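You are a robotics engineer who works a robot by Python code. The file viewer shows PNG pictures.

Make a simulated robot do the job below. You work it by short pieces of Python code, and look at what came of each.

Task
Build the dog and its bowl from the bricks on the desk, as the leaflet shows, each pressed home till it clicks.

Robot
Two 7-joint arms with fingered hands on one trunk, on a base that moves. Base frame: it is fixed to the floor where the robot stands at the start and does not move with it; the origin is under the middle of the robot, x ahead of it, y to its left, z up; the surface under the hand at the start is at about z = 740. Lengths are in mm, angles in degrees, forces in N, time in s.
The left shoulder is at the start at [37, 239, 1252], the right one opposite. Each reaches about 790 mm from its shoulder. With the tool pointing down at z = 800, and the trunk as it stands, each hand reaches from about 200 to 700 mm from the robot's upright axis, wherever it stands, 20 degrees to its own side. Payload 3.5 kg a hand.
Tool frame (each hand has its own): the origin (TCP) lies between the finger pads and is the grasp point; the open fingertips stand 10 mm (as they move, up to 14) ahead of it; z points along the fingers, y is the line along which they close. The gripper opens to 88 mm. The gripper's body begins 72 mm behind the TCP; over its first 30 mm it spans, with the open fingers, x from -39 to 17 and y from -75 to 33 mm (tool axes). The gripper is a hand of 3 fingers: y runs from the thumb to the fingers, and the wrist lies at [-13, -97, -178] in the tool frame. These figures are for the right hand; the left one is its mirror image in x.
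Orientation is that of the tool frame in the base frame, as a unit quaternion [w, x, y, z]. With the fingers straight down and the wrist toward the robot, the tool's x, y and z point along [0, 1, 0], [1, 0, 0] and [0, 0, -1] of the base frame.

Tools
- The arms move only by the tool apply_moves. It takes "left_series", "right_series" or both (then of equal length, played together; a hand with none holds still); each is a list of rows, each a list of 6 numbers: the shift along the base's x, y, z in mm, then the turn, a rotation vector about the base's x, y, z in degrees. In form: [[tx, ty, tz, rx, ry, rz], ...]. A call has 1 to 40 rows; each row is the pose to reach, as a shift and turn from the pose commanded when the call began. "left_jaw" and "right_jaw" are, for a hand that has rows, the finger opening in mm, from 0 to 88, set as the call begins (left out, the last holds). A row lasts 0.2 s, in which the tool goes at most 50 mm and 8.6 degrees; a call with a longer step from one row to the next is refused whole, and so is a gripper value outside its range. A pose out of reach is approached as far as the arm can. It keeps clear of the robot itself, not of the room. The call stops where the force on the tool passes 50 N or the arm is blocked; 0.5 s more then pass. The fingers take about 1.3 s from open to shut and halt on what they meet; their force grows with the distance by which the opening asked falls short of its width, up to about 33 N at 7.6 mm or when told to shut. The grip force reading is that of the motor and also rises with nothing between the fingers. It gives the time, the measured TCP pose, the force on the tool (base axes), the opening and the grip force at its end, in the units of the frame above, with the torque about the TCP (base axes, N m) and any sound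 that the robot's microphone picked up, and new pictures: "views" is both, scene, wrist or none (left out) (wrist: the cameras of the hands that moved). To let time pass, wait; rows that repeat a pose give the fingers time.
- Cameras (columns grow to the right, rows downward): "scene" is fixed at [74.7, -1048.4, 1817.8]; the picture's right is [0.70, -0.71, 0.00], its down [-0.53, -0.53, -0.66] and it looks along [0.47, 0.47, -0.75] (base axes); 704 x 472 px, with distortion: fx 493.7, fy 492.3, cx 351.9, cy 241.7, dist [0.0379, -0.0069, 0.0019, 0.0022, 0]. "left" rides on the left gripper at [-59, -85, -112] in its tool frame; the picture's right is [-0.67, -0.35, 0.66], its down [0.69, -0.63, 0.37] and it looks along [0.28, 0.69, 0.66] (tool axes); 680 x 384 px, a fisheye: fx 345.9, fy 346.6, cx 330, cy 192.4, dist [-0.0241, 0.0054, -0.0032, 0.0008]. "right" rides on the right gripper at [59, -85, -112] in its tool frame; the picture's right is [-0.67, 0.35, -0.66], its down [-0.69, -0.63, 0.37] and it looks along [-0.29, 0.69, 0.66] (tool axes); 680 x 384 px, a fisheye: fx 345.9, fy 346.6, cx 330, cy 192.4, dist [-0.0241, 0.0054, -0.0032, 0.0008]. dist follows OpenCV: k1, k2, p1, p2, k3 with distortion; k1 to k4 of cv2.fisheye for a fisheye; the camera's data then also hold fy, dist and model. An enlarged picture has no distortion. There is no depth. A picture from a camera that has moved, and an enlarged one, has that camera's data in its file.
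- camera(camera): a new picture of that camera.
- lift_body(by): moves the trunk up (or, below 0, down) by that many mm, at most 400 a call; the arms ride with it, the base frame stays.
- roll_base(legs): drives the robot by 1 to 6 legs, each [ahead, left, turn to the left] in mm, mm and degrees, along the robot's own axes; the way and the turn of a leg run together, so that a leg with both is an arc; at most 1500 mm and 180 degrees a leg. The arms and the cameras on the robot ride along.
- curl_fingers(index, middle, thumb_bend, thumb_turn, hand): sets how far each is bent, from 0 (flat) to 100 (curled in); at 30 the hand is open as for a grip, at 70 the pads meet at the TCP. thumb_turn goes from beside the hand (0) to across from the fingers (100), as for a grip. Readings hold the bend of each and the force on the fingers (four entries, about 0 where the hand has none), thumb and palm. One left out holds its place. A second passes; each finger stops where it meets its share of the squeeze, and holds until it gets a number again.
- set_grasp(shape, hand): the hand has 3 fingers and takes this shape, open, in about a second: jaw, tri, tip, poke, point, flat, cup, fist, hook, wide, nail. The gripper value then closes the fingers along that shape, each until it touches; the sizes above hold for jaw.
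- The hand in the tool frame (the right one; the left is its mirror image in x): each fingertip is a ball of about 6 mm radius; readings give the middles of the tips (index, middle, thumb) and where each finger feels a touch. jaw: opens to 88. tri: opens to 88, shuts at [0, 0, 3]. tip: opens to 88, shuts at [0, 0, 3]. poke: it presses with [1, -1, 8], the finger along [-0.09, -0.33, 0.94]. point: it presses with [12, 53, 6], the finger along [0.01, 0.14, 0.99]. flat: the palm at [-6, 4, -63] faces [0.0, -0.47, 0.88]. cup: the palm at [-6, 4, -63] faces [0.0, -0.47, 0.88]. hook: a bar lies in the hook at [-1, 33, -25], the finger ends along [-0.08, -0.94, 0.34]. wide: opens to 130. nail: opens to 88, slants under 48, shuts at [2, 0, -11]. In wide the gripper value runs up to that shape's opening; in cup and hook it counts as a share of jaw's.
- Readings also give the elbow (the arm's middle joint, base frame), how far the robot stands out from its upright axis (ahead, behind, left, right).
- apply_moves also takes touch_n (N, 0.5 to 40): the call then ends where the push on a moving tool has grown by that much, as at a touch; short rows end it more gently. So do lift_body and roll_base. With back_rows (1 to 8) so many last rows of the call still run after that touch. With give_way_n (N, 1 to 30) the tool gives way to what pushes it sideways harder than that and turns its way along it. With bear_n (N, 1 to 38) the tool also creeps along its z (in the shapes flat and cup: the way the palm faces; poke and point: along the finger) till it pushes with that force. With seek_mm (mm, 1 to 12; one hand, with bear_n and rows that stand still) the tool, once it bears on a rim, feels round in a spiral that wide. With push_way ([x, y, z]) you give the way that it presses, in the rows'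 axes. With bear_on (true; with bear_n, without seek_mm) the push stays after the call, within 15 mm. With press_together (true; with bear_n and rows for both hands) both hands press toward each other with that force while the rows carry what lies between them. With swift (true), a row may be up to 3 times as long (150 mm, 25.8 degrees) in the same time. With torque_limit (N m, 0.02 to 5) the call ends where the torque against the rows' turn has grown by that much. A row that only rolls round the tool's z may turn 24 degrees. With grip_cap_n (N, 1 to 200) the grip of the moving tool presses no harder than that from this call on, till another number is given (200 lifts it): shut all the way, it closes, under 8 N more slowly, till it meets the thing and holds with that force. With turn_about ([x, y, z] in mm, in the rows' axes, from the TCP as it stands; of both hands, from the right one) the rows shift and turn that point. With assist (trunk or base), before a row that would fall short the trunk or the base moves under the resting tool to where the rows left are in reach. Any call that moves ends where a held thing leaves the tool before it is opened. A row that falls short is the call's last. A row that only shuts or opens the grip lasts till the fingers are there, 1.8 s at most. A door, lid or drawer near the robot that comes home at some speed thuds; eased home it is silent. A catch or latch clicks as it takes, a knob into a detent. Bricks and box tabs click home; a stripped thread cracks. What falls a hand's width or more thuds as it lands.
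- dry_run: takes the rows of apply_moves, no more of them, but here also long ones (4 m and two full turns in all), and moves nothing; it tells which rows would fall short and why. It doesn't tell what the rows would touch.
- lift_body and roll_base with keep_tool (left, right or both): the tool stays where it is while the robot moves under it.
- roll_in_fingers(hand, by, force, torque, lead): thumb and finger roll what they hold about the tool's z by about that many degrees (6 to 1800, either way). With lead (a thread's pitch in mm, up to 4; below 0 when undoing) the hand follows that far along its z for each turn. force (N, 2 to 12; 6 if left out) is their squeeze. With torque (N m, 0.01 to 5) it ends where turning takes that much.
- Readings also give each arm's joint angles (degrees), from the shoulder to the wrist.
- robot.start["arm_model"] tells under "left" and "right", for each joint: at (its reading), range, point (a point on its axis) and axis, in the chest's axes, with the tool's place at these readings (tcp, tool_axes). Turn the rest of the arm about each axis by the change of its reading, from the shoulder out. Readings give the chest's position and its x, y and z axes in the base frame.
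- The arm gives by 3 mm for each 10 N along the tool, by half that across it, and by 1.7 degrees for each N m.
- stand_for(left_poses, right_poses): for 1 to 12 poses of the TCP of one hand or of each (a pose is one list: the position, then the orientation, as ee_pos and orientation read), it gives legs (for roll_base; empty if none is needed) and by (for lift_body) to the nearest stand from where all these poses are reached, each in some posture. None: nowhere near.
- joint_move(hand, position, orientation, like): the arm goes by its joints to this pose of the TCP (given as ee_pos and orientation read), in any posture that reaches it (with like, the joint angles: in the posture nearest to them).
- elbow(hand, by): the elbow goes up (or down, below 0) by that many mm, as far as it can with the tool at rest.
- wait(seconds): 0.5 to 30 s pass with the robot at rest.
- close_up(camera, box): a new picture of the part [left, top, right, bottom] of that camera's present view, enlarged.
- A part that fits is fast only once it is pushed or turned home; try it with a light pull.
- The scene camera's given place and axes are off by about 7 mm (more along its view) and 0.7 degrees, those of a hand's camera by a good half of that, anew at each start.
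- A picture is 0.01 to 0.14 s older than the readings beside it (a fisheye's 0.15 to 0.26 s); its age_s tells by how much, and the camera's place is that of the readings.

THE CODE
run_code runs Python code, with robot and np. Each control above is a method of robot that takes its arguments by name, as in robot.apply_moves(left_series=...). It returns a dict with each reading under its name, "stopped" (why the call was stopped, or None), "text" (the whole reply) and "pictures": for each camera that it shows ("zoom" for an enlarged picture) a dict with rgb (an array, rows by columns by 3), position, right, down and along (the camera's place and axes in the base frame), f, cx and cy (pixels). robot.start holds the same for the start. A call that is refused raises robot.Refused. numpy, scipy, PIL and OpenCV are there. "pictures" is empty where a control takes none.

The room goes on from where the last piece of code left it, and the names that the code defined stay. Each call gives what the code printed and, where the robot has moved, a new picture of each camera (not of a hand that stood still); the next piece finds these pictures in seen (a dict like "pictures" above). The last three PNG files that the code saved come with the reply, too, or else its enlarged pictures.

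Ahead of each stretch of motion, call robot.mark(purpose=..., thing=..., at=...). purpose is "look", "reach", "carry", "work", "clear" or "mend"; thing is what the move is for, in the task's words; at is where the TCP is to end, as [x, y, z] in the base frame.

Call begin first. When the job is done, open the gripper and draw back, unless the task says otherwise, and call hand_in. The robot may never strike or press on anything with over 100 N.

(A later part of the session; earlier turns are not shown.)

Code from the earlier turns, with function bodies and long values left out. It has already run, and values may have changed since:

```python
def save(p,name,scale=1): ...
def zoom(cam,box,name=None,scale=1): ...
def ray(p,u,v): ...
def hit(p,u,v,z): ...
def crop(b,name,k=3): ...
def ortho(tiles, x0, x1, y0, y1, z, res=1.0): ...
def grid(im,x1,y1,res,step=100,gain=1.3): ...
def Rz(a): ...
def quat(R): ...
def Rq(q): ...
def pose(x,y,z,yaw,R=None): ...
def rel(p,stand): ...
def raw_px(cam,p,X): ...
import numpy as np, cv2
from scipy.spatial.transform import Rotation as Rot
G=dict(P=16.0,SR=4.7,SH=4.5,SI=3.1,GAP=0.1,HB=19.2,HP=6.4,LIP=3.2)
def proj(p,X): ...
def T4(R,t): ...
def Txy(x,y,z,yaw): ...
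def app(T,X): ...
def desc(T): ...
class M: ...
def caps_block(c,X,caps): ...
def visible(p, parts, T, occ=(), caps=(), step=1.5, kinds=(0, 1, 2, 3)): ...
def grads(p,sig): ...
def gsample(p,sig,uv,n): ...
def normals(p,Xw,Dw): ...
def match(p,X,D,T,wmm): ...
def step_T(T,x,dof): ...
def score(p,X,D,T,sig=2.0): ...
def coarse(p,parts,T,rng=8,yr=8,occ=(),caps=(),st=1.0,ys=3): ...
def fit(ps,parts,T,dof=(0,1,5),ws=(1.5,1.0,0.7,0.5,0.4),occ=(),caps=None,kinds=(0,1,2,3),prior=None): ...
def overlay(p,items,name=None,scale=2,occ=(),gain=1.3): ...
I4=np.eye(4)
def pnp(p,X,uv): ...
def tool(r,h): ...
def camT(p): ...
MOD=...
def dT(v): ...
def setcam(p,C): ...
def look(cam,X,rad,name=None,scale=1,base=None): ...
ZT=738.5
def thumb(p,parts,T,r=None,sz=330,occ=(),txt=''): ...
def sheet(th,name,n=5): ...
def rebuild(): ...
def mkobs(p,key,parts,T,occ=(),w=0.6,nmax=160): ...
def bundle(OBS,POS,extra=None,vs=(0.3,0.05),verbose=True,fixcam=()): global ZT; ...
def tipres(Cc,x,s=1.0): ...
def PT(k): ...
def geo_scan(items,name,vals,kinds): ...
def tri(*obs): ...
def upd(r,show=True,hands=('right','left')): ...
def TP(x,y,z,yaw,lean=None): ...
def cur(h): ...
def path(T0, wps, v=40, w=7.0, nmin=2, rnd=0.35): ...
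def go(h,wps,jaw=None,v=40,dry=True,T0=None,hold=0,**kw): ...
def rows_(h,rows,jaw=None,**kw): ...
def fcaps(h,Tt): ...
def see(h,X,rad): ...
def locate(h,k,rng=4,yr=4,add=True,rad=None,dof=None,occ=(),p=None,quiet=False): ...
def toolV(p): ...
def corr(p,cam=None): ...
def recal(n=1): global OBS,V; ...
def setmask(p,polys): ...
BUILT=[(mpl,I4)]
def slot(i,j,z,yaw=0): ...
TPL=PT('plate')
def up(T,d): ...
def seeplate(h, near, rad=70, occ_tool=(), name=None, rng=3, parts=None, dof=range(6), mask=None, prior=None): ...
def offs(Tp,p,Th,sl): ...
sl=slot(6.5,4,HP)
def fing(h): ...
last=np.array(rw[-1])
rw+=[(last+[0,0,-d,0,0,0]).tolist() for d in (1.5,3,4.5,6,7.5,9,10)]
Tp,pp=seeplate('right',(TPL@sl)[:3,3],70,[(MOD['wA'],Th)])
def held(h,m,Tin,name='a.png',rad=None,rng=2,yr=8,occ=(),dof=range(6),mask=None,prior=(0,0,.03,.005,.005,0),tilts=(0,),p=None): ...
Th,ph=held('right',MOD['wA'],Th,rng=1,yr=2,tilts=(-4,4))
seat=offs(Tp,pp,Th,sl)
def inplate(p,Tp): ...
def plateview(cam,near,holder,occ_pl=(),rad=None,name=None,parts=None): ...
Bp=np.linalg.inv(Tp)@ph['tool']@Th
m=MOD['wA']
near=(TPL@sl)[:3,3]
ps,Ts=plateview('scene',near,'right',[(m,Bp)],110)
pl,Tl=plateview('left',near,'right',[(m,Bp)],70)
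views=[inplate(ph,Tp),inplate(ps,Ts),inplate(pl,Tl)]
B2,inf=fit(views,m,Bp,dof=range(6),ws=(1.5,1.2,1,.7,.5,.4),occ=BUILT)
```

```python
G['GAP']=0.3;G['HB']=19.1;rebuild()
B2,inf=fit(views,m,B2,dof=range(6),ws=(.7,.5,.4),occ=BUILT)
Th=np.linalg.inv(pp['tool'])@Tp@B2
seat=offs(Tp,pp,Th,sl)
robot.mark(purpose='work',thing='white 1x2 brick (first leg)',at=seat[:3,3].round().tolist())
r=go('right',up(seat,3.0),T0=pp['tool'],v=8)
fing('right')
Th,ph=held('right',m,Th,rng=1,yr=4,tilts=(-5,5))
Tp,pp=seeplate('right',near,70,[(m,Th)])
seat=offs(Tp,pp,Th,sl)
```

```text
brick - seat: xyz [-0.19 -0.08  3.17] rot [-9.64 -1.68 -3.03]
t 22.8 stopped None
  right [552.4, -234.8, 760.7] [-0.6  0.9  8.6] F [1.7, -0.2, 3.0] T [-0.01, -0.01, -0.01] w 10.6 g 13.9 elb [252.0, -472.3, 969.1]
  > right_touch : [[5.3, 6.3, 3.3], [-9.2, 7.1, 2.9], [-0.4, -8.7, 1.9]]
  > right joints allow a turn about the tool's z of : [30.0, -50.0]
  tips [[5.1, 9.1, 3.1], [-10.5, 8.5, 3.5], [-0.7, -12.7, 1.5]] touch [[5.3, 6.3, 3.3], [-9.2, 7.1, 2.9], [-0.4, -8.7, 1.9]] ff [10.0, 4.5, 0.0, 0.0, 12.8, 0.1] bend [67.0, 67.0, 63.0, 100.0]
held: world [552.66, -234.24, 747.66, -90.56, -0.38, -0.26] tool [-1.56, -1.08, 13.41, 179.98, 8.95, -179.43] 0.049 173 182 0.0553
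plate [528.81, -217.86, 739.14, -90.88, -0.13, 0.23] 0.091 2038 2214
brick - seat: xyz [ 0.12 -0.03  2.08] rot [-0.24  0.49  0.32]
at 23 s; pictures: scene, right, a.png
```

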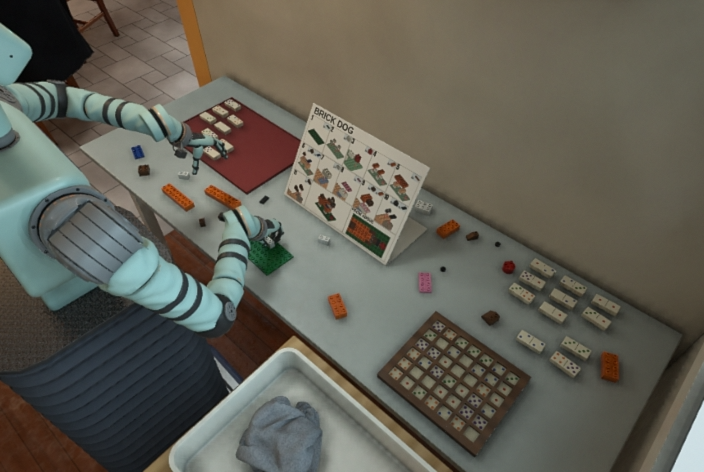

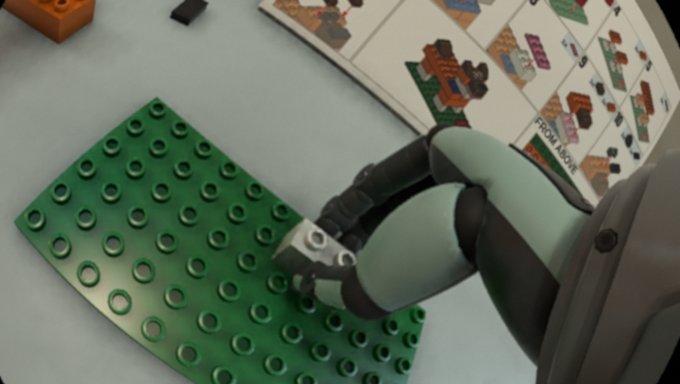

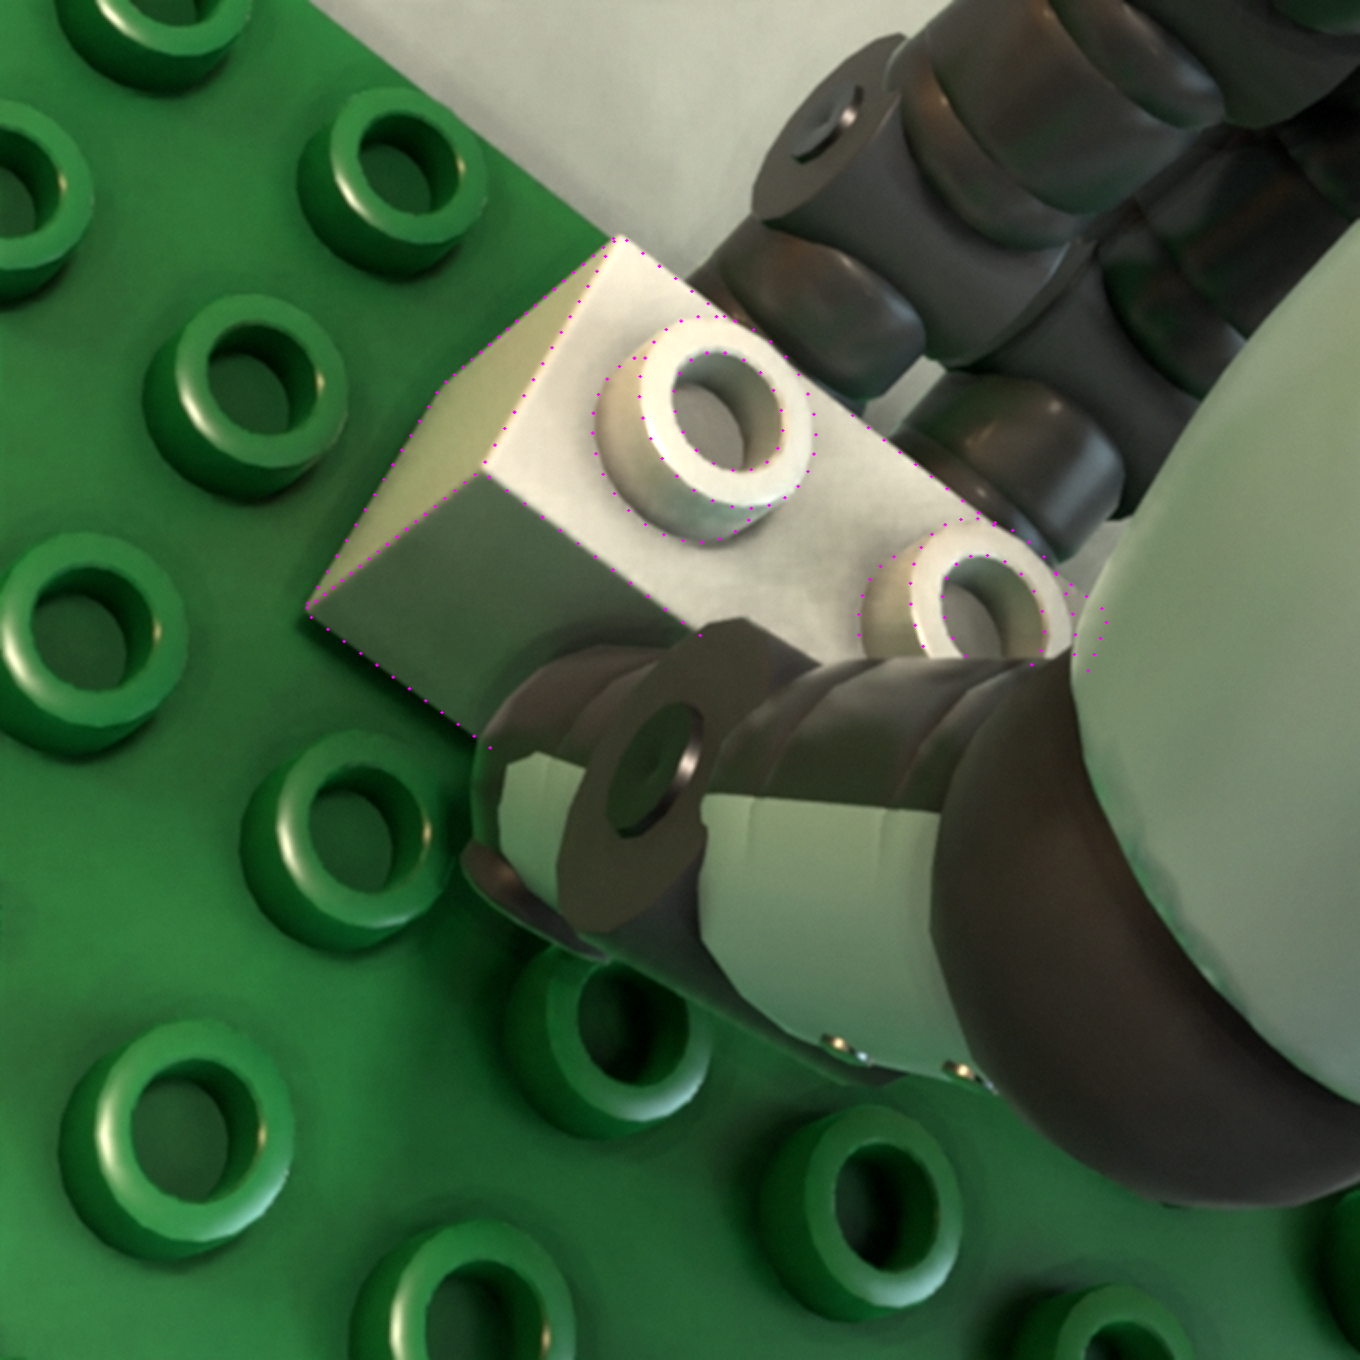

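```python
r=rows_('right',[[0,0,-d] for d in (1,2,3,4,5,6,7,8)],touch_n=18,grip_cap_n=24,jaw=0)
fing('right')
Th,ph=held('right',m,Th,rng=1,yr=4,tilts=(-5,5))
Tp,pp=seeplate('right',near,70,[(m,Th)])
seat=offs(Tp,pp,Th,sl)
```

```text
t 24.5 stopped None
  right [553.4, -236.6, 759.3] [-0.6  0.5  8.6] F [-0.3, -2.8, 19.1] T [-0.09, 0.0, -0.04] w 8.9 g 24.4 elb [250.8, -471.2, 969.7]
  > right_touch : [[7.3, 6.4, 3.0], [-8.8, 8.6, 4.3], [1.1, -10.8, 4.2]]
  > right joints allow a turn about the tool's z of : [30.0, -50.0]
  tips [[7.8, 8.3, 3.1], [-7.8, 8.9, 1.9], [0.7, -12.9, 1.7]] touch [[7.3, 6.4, 3.0], [-8.8, 8.6, 4.3], [1.1, -10.8, 4.2]] ff [15.5, 18.1, 0.0, 0.0, 32.4, 0.0] bend [68.0, 69.0, 64.0, 100.0]
held: world [551.56, -235.26, 747.44, -88.33, -1.01, 0.98] tool [-0.96, -0.95, 13.39, 177.75, 9.61, -178.72] 0.048 175 181 0.0559
plate [527.27, -218.91, 740.59, -90.71, -0.13, 0.13] 0.091 2011 2188
brick - seat: xyz [ 0.51 -0.07  0.45] rot [-0.87 -0.86  2.39]
at 25 s; pictures: scene, a.png
```

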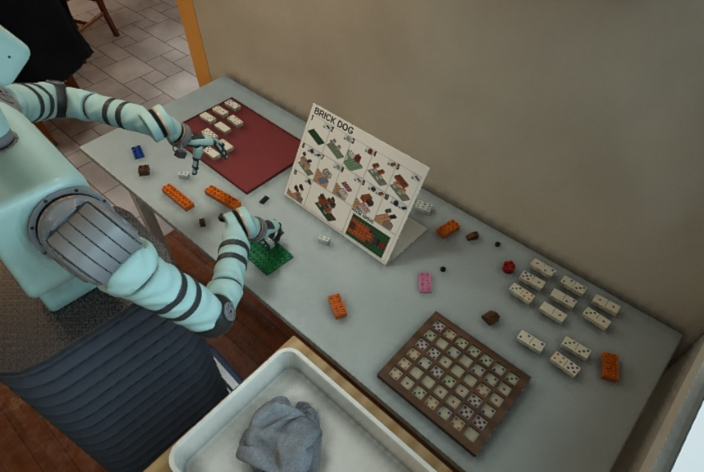

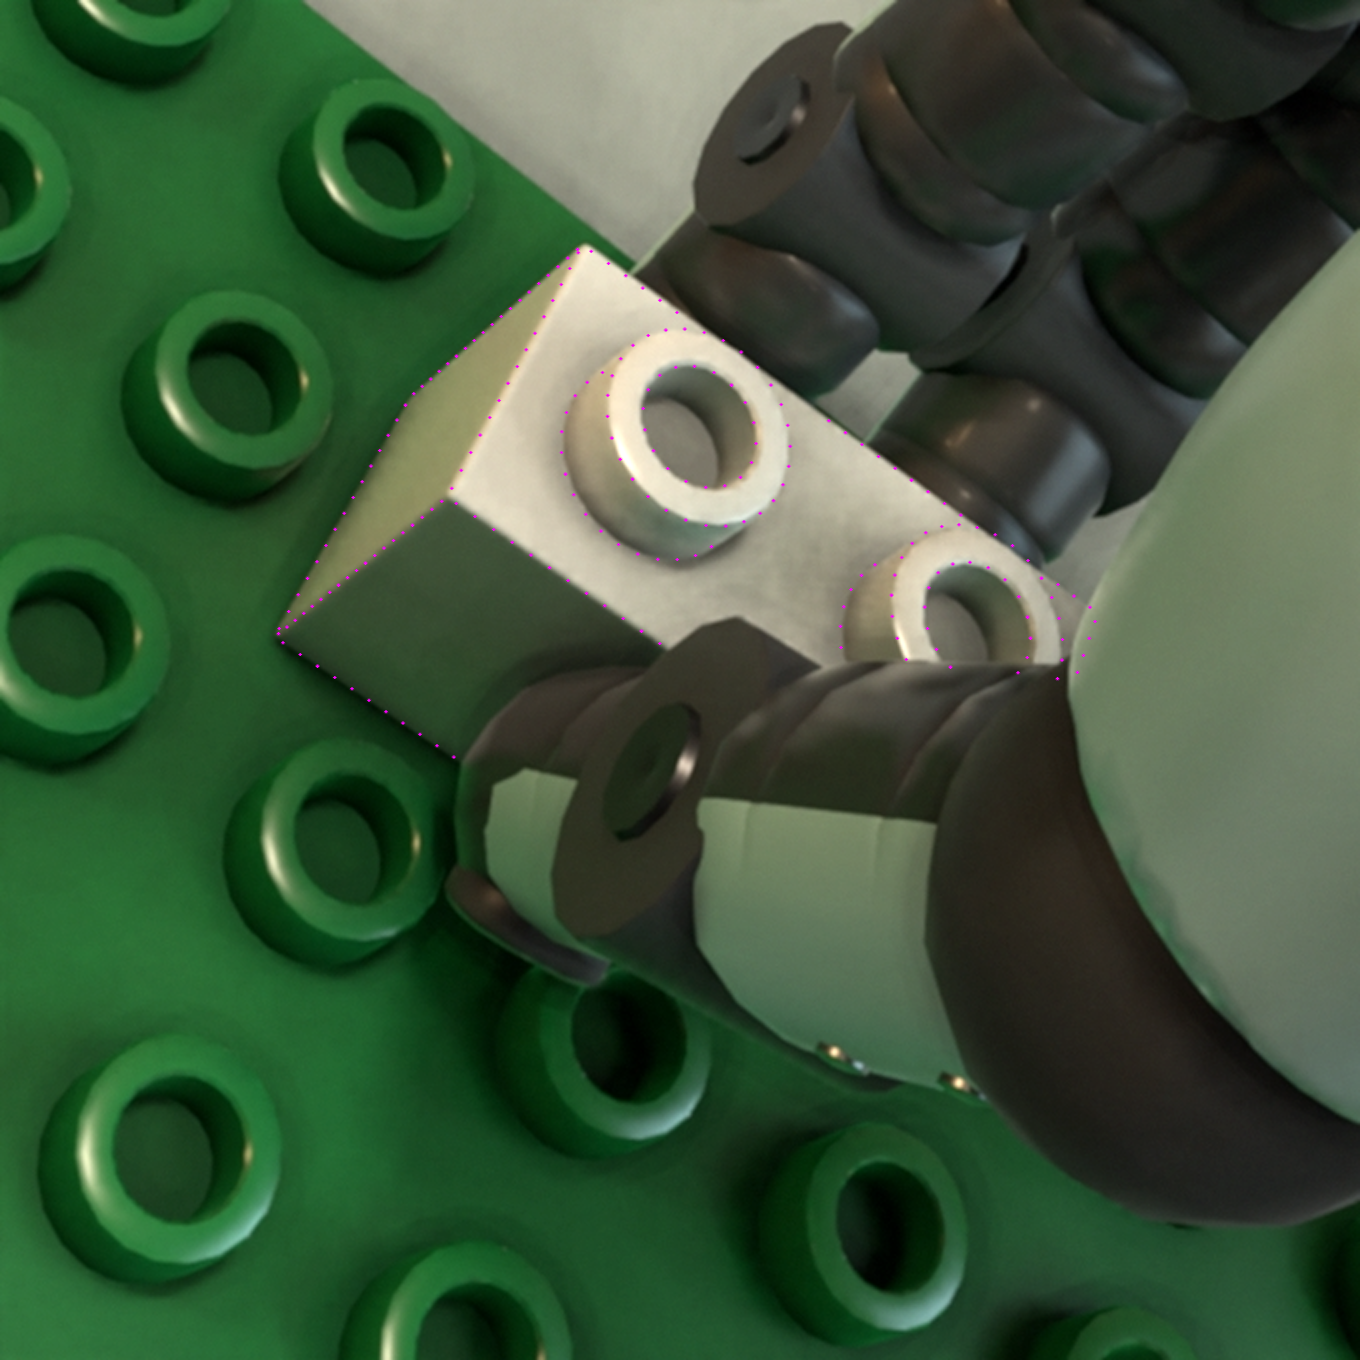

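```python
print(r['text'][-400:])
Tg=Tp@sl@np.linalg.inv(T4(np.diag([-1.,1,-1]),[-1,0,17.8]))
robot.mark(purpose='mend',thing='white 1x2 brick (first leg)',at=Tg[:3,3].round().tolist())
r=rows_('right',[[0,0,3],[0,0,6]],jaw=24)
pq=see('right',near,40);Tq,pp=seeplate('right',near,70,[(m,Th)])
Tg=Tq@sl@np.linalg.inv(T4(np.diag([-1.,1,-1]),[-1,0,17.8]))
Th,ph=held('right',m,np.linalg.inv(pp['tool'])@Tq@sl,rng=1,yr=4,name=None);offs(Tq,pp,Th,sl)
r=go('right',Tg,T0=pp['tool'],v=10)
r=rows_('right',[[0,0,0]],jaw=0,grip_cap_n=20)
robot.mark(purpose='work',thing='white 1x2 brick (first leg)',at=Tg[:3,3].round().tolist())
r=rows_('right',[[0,0,-d] for d in (1.2,2.4,3.6,4.8,6,7.2,8.4)],touch_n=20)
fing('right');print(r['text'][-300:])
Th,ph=held('right',m,T4(np.diag([-1.,1,-1]),[-1,0,17]),rng=2,yr=4,tilts=(-5,5))
Tp,pp=seeplate('right',near,70,[(m,Th)])
seat=offs(Tp,pp,Th,sl)
```

```text
9.8, 12.5, -42.4, 84.9, 15.9, -69.0, 74.8]
right_elbow: [250.8, -471.2, 969.7]
right joints allow a turn about the tool's z of: [30.0, -50.0]
trunk travel left (down, up): [-324.0, 130.0]
robot x, y, heading: [110.7, -188.5, 0.1]
stands out: [498.0, 258.0, 515.0, 352.0]
chest position: [95.2, -191.3, 1250.2]
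chest axes: [[0.9989, 0.0002, -0.0463], [-0.0002, 1.0, -0.0004], [0.0463, 0.0004, 0.9989]]
t 25.4 stopped None
  right [553.1, -236.5, 759.6] [-0.6  0.9  8.7] F [-0.8, -0.9, 4.2] T [0.02, 0.01, 0.01] w 17.7 g 0.0 elb [249.0, -470.2, 967.8]
  > right_touch : [[4.8, 11.9, 8.5], [-11.7, 11.4, 7.4], [4.3, -19.2, 9.5]]
  > right joints allow a turn about the tool's z of : [30.0, -50.0]
plate [531.38, -218.34, 738.69, -89.84, -0.11, 0.11] 0.095 2016 2206
held: world [556.93, -234.57, 745.85, -88.63, -1.09, 1.85] tool [-2.04, 4.03, 13.36, 178.09, 9.77, -177.58] 0.041 197 202 0.0569
brick - seat: xyz [ 1.55 -0.42  0.45] rot [-0.96 -1.72  1.23]
t 27.2 stopped None
  right [553.8, -234.2, 762.1] [ 0.   0.  -0.5] F [0.5, -1.1, 2.2] T [-0.04, -0.05, 0.0] w 25.3 g 0.1 elb [255.3, -448.5, 968.3]
  > right_touch : [None, [-7.0, 21.3, 10.4], None]
  > right joints allow a turn about the tool's z of : [30.0, -130.0]
t 28.3 stopped None
  right [553.5, -234.0, 762.2] [ 0.  -0.1 -0.4] F [0.4, 0.3, -0.3] T [0.03, 0.0, -0.01] w 11.6 g 19.4 elb [255.3, -448.5, 968.3]
  > left_mean force : [-0.1, 0.04, 0.07]
  > right_mean force : [0.37, 0.01, 0.23]
  > right_touch : [[4.5, 6.0, 4.0], [-9.0, 7.4, 3.5], [-0.5, -9.5, 2.4]]
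  > right joints allow a turn about the tool's z of : [30.0, -130.0]
t 30.3 stopped None
  right [554.8, -233.8, 760.0] [ 0.2 -0.2 -0.2] F [-0.9, -1.8, 16.3] T [-0.02, 0.08, 0.13] w 9.5 g 20.2 elb [256.7, -451.3, 970.3]
  > right_touch : [[1.8, 5.7, 3.5], [-9.9, 7.0, 2.5], [-3.8, -12.0, 3.4]]
  > right joints allow a turn about the tool's z of : [30.0, -130.0]
  tips [[1.8, 7.8, 2.5], [-9.2, 11.3, 2.9], [-4.6, -12.1, 1.9]] touch [[1.8, 5.7, 3.5], [-9.9, 7.0, 2.5], [-3.8, -12.0, 3.4]] ff [19.2, 5.9, 0.1, 0.0, 27.1, 0.0] bend [69.0, 66.0, 63.0, 100.0]
urn about the tool's z of: [30.0, -130.0]
trunk travel left (down, up): [-324.0, 130.0]
robot x, y, heading: [110.7, -188.5, 0.1]
stands out: [498.0, 258.0, 516.0, 330.0]
chest position: [94.2, -190.3, 1249.3]
chest axes: [[0.9989, 0.0002, -0.0466], [-0.0002, 1.0, -0.0007], [0.0466, 0.0008, 0.9989]]
held: world [557.22, -234.11, 741.85, -84.2, 6.32, 2.53] tool [-1.1, 0.6, 18.52, 174.38, -6.54, -177.69] 0.104 65 161 0.0218
plate [527.95, -218.23, 738.59, -90.8, 0.16, 0.19] 0.147 383 2302
brick - seat: xyz [ 5.51  0.47 -3.08] rot [ 6.26 -2.07  6.46]
at 30 s; pictures: scene, right, a.png
```

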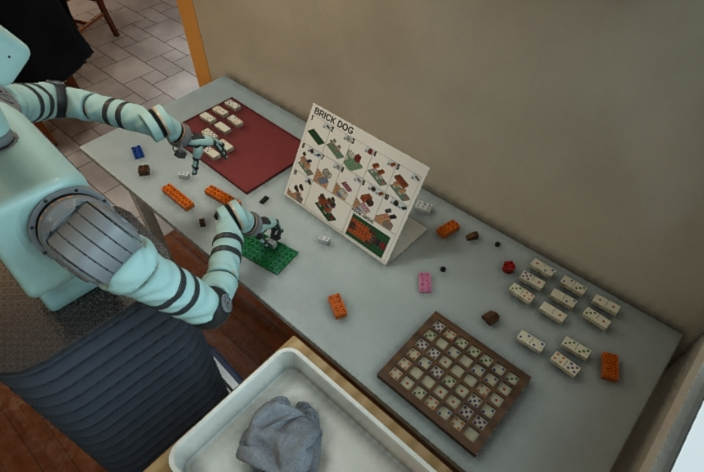

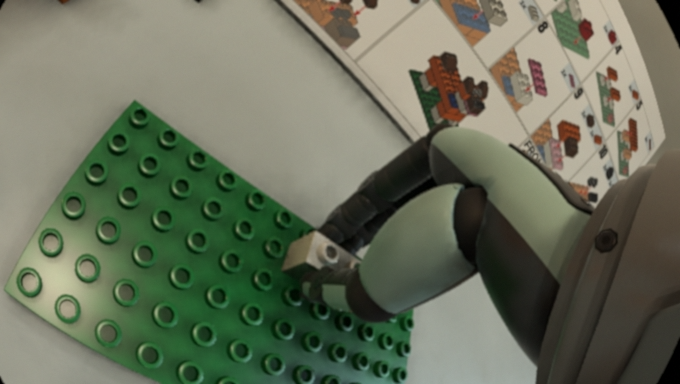

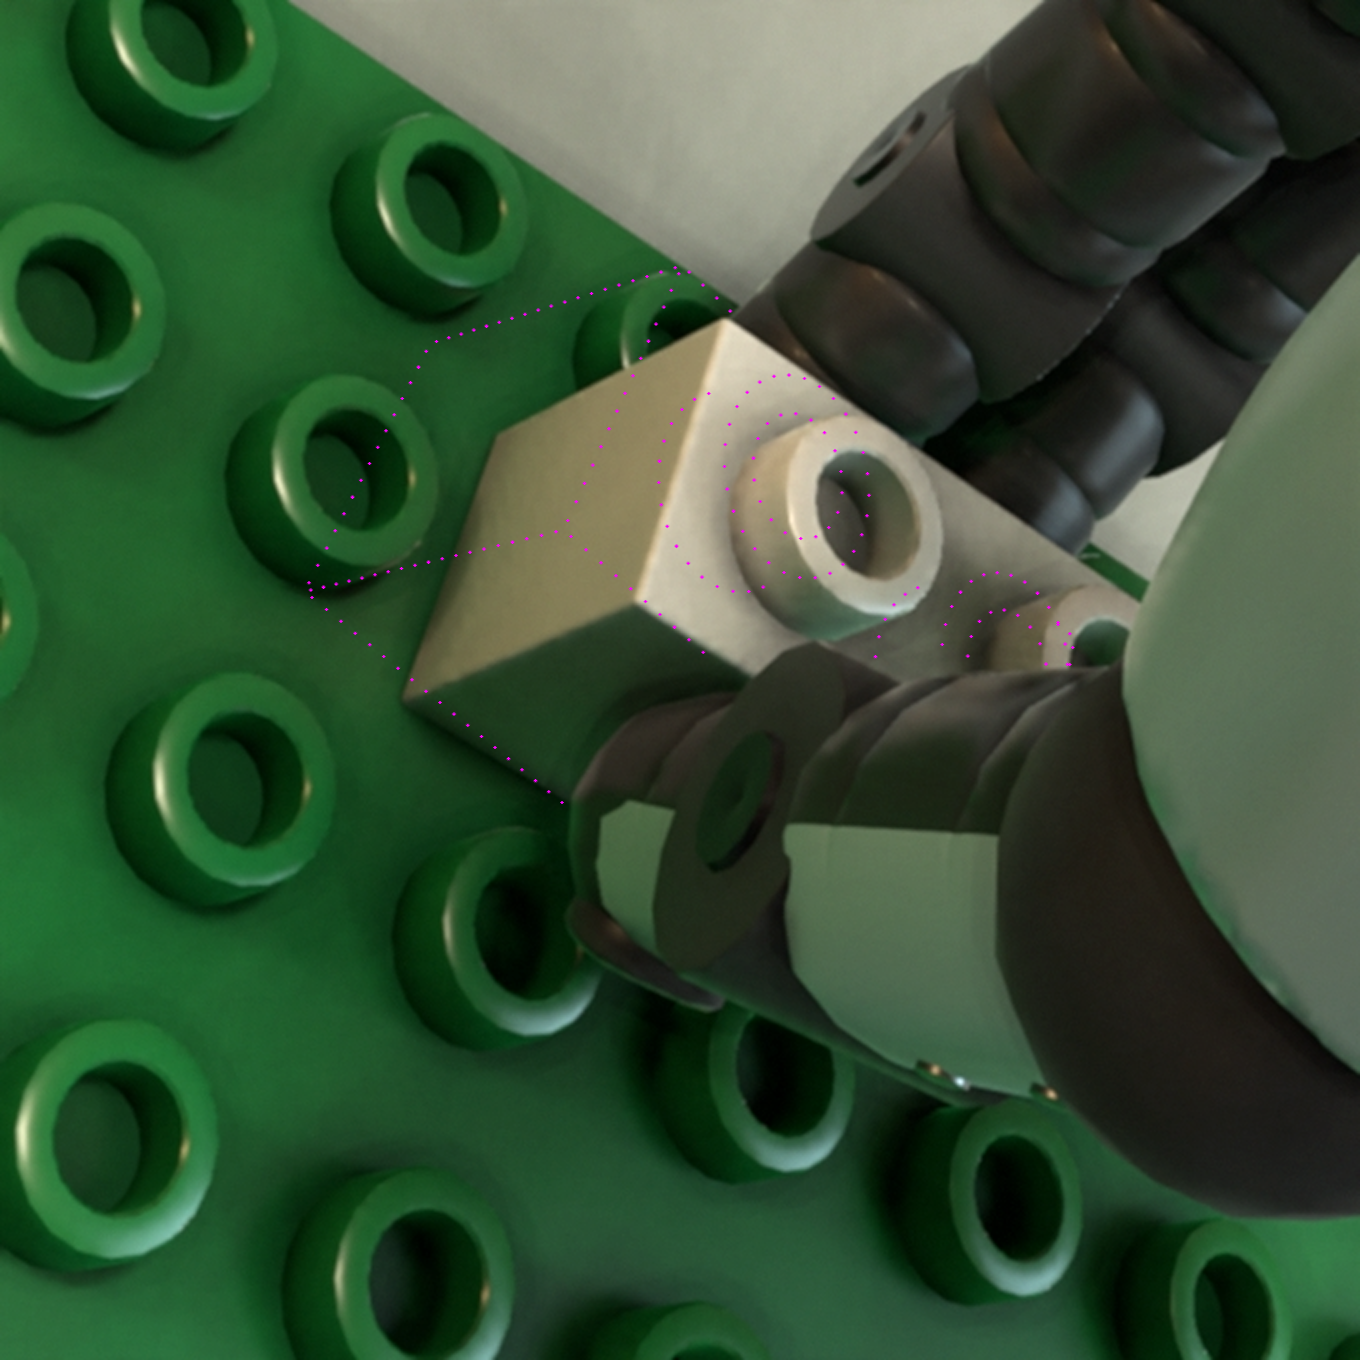

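```python
def findplate(cam,T0,rng=6,yr=14,holder=None,parts=None,name=None):
    parts=parts or BUILT
    p=see(cam,T0[:3,3],150 if cam=='scene' else 115);p['caps']=list(p.get('caps',[]))+(fcaps(holder,cur(holder)) if holder and holder!=cam else [])
    T=coarse(p,parts,T0,rng=rng,yr=yr,ys=1,caps=p['caps'],st=1.0)
    T,inf=fit(p,parts,T,dof=(0,1,5) if cam=='scene' else (0,1,2,5),ws=(1.5,1.2,1,.7,.5))
    if name: overlay(p,[(parts,T)],name,2)
    print(cam,'plate',desc(T),inf['med'],inf['used'],inf['n']);return T
TPL=findplate('scene',TPL,holder='right',name='b.png')
near=(TPL@sl)[:3,3]
Tp,pp=seeplate('right',near,70,[(m,np.linalg.inv(cur('right'))@TPL@sl)])
Th,ph=held('right',m,np.linalg.inv(pp['tool'])@Tp@sl,rng=1.5,yr=4)
seat=offs(Tp,pp,Th,sl)
look('scene',near+[0,0,10],110,'c.png',2);
```

```text
scene plate [524.0, -213.03, 738.73, -78.32, 0.0, 0.0] 0.183 2447 3967
plate [525.48, -212.93, 739.34, -78.38, -0.08, -0.11] 0.094 2136 2349
held: world [551.28, -221.16, 748.68, -81.04, 1.01, 1.52] tool [11.84, -5.28, 11.62, 171.21, -1.24, -178.69] 0.099 107 231 0.0276
brick - seat: xyz [-0.94  2.6   3.06] rot [ 1.36 -1.41 -2.67]
at 30 s; pictures: b.png, a.png, c.png
```

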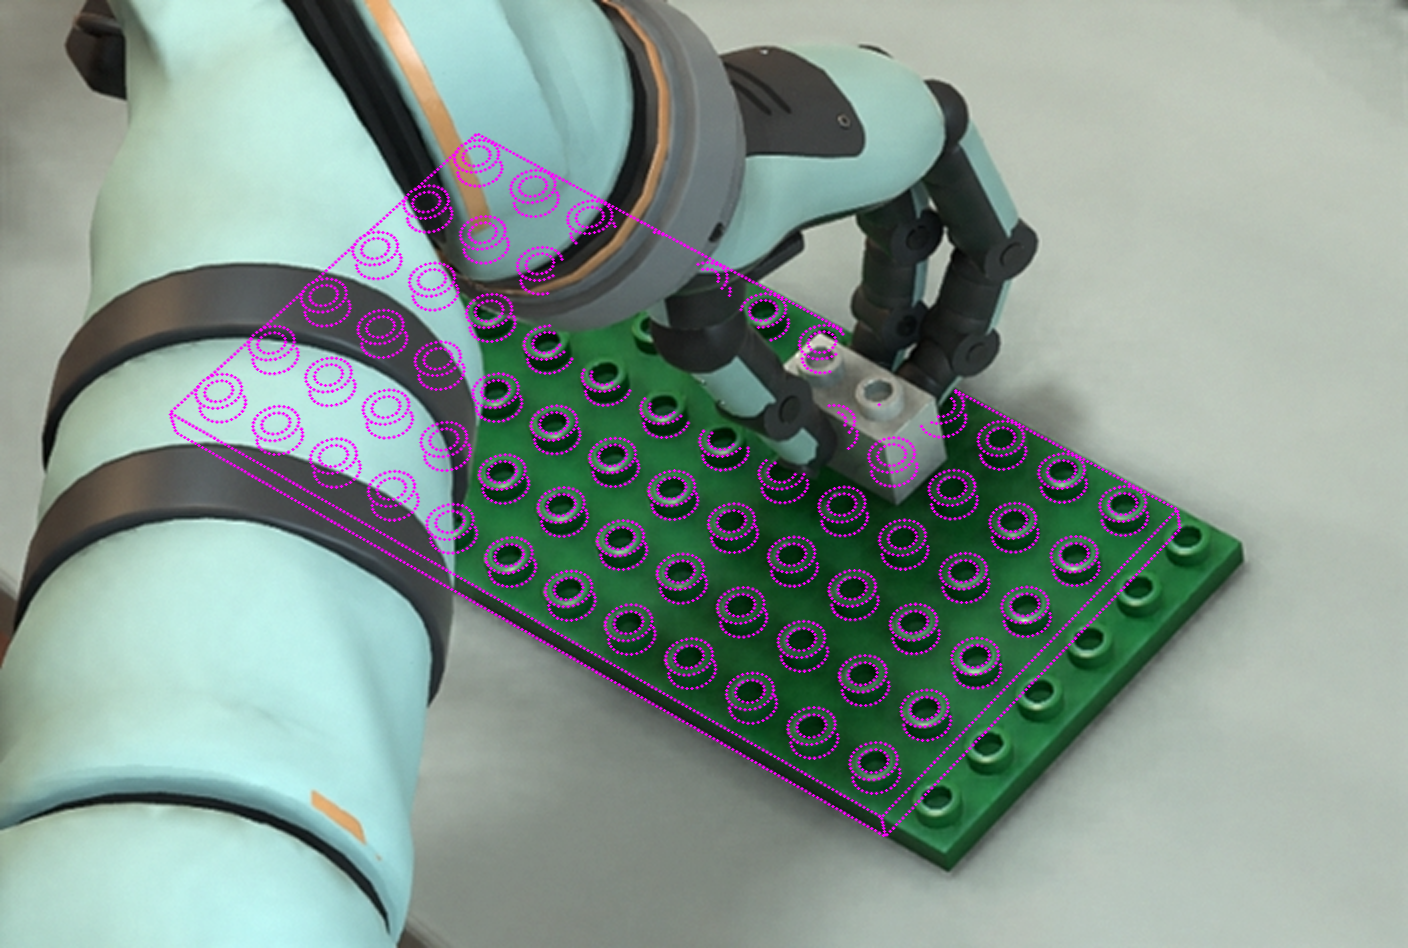

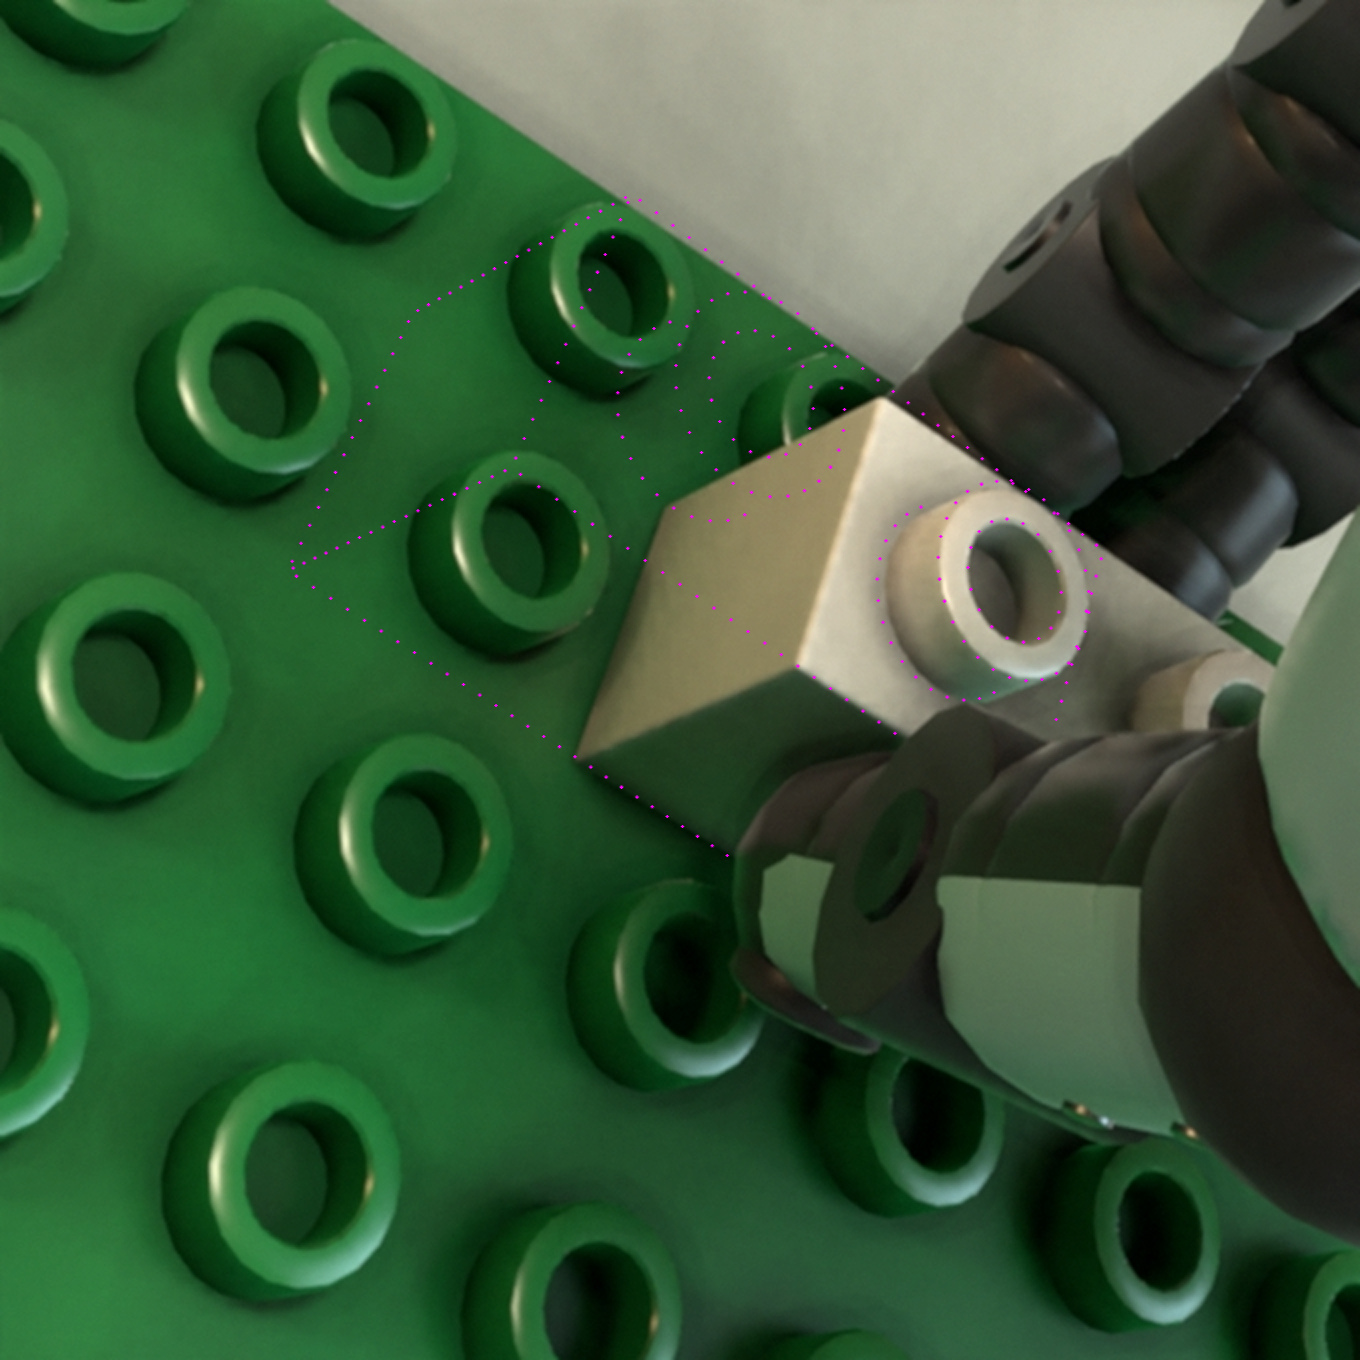

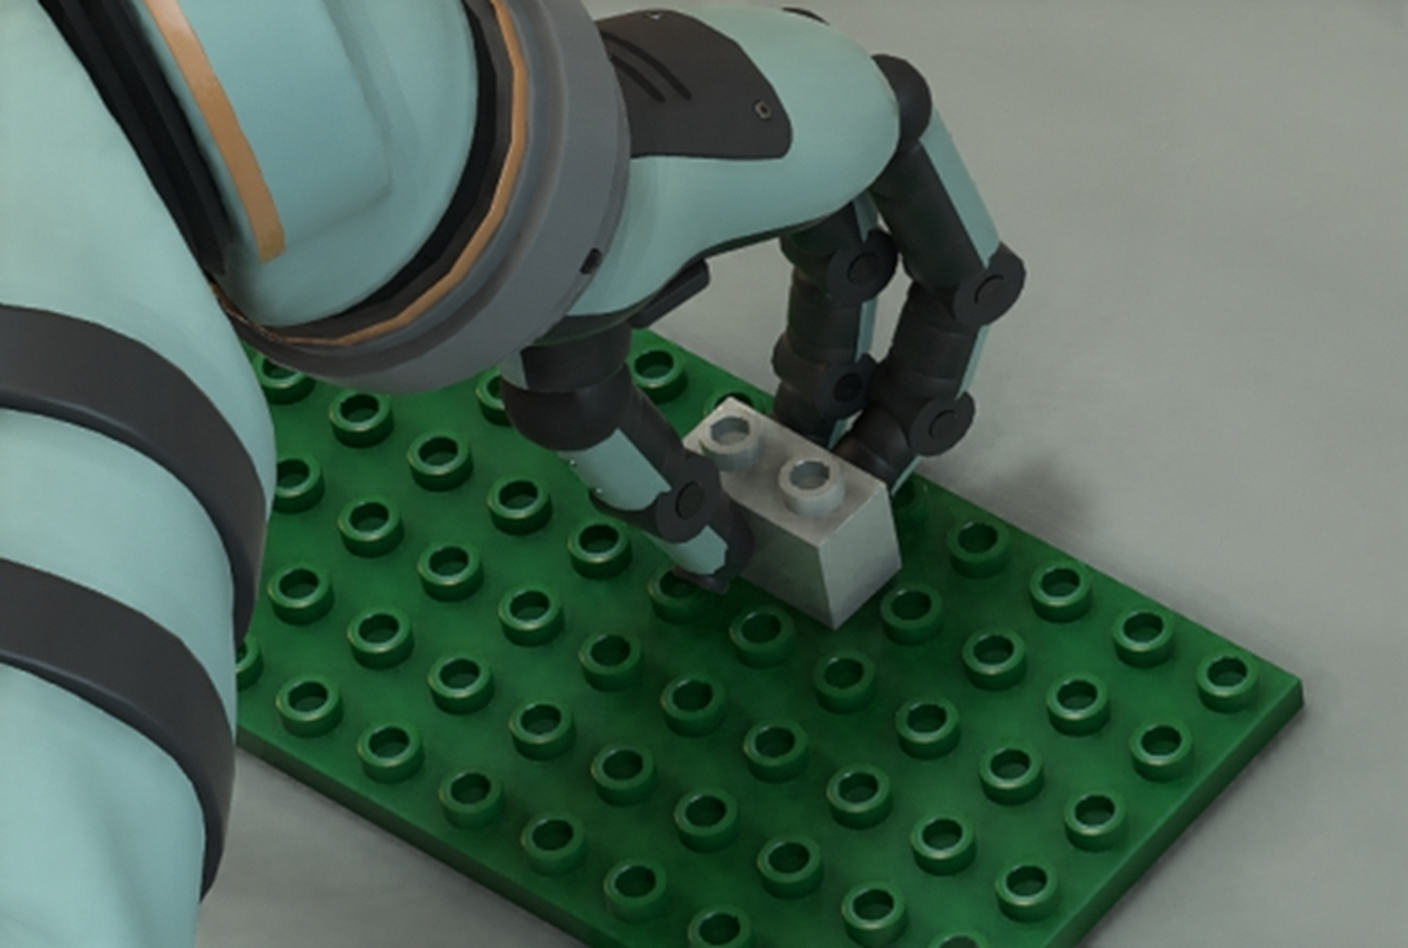

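```python
def alias(p,T,parts=None,occ=()):
    parts=parts or BUILT;best=None
    for di,dj in((0,0),(1,0),(-1,0),(0,1),(0,-1)):
        T1=T@Txy(16*di,16*dj,0,0);X,D,K=visible(p,parts,T1,occ,p.get('caps',()),kinds=(0,))
        s=score(p,X,D,T1,1.5)*len(X) if len(X) else 0
        if best is None or s>best[0]*1.02: best=(s,T1,(di,dj))
    if best[2]!=(0,0): print('ALIAS',best[2])
    return best[1]
TPL=TPL@Txy(16,0,0,0)
TPL=findplate('scene',TPL,rng=2,yr=0,holder='right')
near=(TPL@sl)[:3,3]
Tp,pp=seeplate('right',near,70,[(m,np.linalg.inv(cur('right'))@TPL@sl)]);alias(pp,Tp)
Th,ph=held('right',m,np.linalg.inv(pp['tool'])@Tp@sl,rng=1.5,yr=4)
seat=offs(Tp,pp,Th,sl)
print(r['text'])
```

```text
scene plate [527.31, -228.67, 738.73, -78.32, 0.0, 0.0] 0.173 2864 3965
plate [528.71, -228.61, 739.39, -78.37, -0.12, -0.06] 0.091 1921 2069
held: world [555.84, -239.63, 746.09, -79.8, -1.69, 0.47] tool [-6.63, -0.78, 14.29, 169.96, 1.45, -179.73] 0.043 149 164 0.0532
brick - seat: xyz [ 0.39 -0.2   0.38] rot [-1.44 -0.82 -1.43]
time_s: 30.3
left_ee_pos: [544.1, -10.9, 916.1]
left_orientation: [0.0, 0.707, 0.707, -0.001]
left_ft_force: [0.4, -0.3, -0.3]
left_torque: [0.0, -0.01, 0.0]
left_grip_width: 87.8
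left_grasp_force: 0.0
left_shape: jaw
left_bend: [30.0, 30.0, 30.0, 97.0]
left_finger forces: [0.0, 0.0, 0.1, 0.0, 0.0, 0.0]
left_fingertips: [[-4.8, 49.3, 2.1], [9.3, 49.8, 3.8], [0.2, -49.7, 1.2]]
left_joint angles: [38.1, 52.8, -54.8, 120.4, 51.3, -92.2, 98.0]
left_elbow: [315.5, 253.8, 1105.2]
right_ee_pos: [554.8, -233.8, 760.0]
right_orientation: [0.003, 0.706, 0.708, 0.0]
right_ft_force: [-0.9, -1.8, 16.3]
right_torque: [-0.02, 0.08, 0.13]
right_grip_width: 9.5
right_grasp_force: 20.2
right_shape: jaw
right_bend: [69.0, 66.0, 63.0, 100.0]
right_finger forces: [19.2, 5.9, 0.1, 0.0, 27.1, 0.0]
right_fingertips: [[1.8, 7.8, 2.5], [-9.2, 11.3, 2.9], [-4.6, -12.1, 1.9]]
right_touch: [[1.8, 5.7, 3.5], [-9.9, 7.0, 2.5], [-3.8, -12.0, 3.4]]
right_joint angles: [21.3, 8.8, -43.5, 82.6, 11.2, -76.7, 75.3]
right_elbow: [256.7, -451.3, 970.3]
right joints allow a turn about the tool's z of: [30.0, -130.0]
trunk travel left (down, up): [-324.0, 130.0]
robot x, y, heading: [110.7, -188.5, 0.1]
stands out: [498.0, 258.0, 516.0, 330.0]
chest position: [94.2, -190.3, 1249.3]
chest axes: [[0.9989, 0.0002, -0.0466], [-0.0002, 1.0, -0.0007], [0.0466, 0.0008, 0.9989]]
at 30 s; pictures: a.png
```

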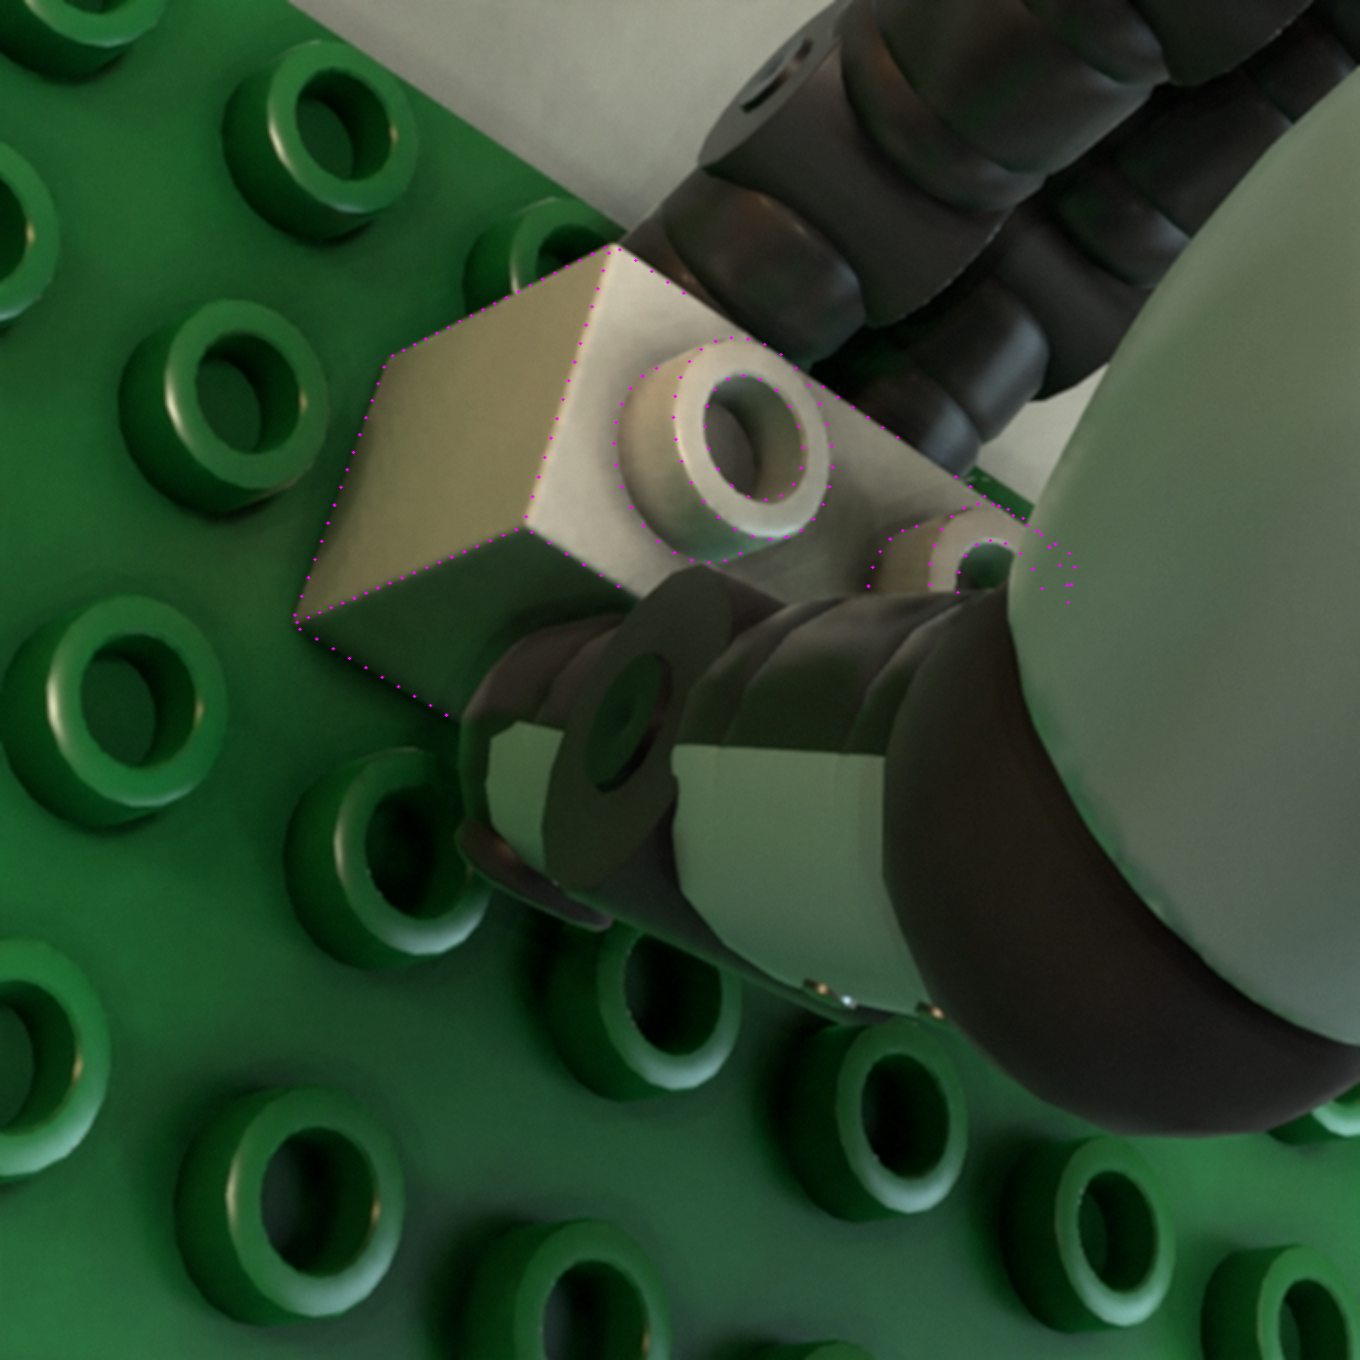

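```python
TPL=Txy(528.0,-228.6,ZT,-78.35)
Bw=Tp@sl
Fl=np.diag([-1.,1,-1])
robot.mark(purpose='work',thing='white 1x2 brick (first leg)',at=(Bw[:3,3]+[0,0,33]).round().tolist())
r=rows_('right',[[0,0,3],[0,0,5.5],[0,0,6.5]],grip_cap_n=6,jaw=0)
r=rows_('right',[[0,0,0],[0,0,2],[0,0,12],[0,0,22]],jaw=28)
Tp,pp=seeplate('right',near,70,[(m,np.linalg.inv(cur('right'))@TPL@sl)]);Tp=alias(pp,Tp)
Bw=Tp@sl
Tb,ph=held('right',m,np.linalg.inv(pp['tool'])@Bw,rng=1.5,yr=4);offs(Tp,pp,Tb,sl)
print(desc(np.linalg.inv(pp['tool'])@Bw))
```

```text
t 31.4 stopped None
  right [553.7, -232.6, 760.9] [ 0.2 -0.2 -0.3] F [0.2, -1.6, 3.6] T [0.04, -0.01, 0.08] w 10.4 g 6.5 elb [258.9, -452.3, 970.9]
  > right_touch : [[5.3, 5.3, 4.3], [-9.3, 8.2, 2.5], [0.8, -9.6, 2.4]]
  > right joints allow a turn about the tool's z of : [30.0, -130.0]
t 33.5 stopped None
  right [554.8, -233.2, 781.5] [ 0.1 -0.2 -0.3] F [0.2, 1.2, -0.3] T [-0.01, -0.02, -0.01] w 29.6 g 0.0 elb [253.6, -452.5, 967.5]
  > right joints allow a turn about the tool's z of : [30.0, -140.0]
plate [529.36, -225.64, 739.42, -78.71, 0.0, -1.01] 0.168 1238 2340
held: world [555.88, -236.32, 749.32, -79.74, -1.55, 0.57] tool [-3.46, 0.54, 33.25, 169.77, 1.23, -179.46] 0.046 186 191 0.0563
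brick - seat: xyz [-0.26  0.3   4.02] rot [-1.23 -1.84 -1.02]
[-3.73, 0.79, 37.27, 168.73, -0.33, 178.97]
at 33 s; pictures: scene, right, a.png
```

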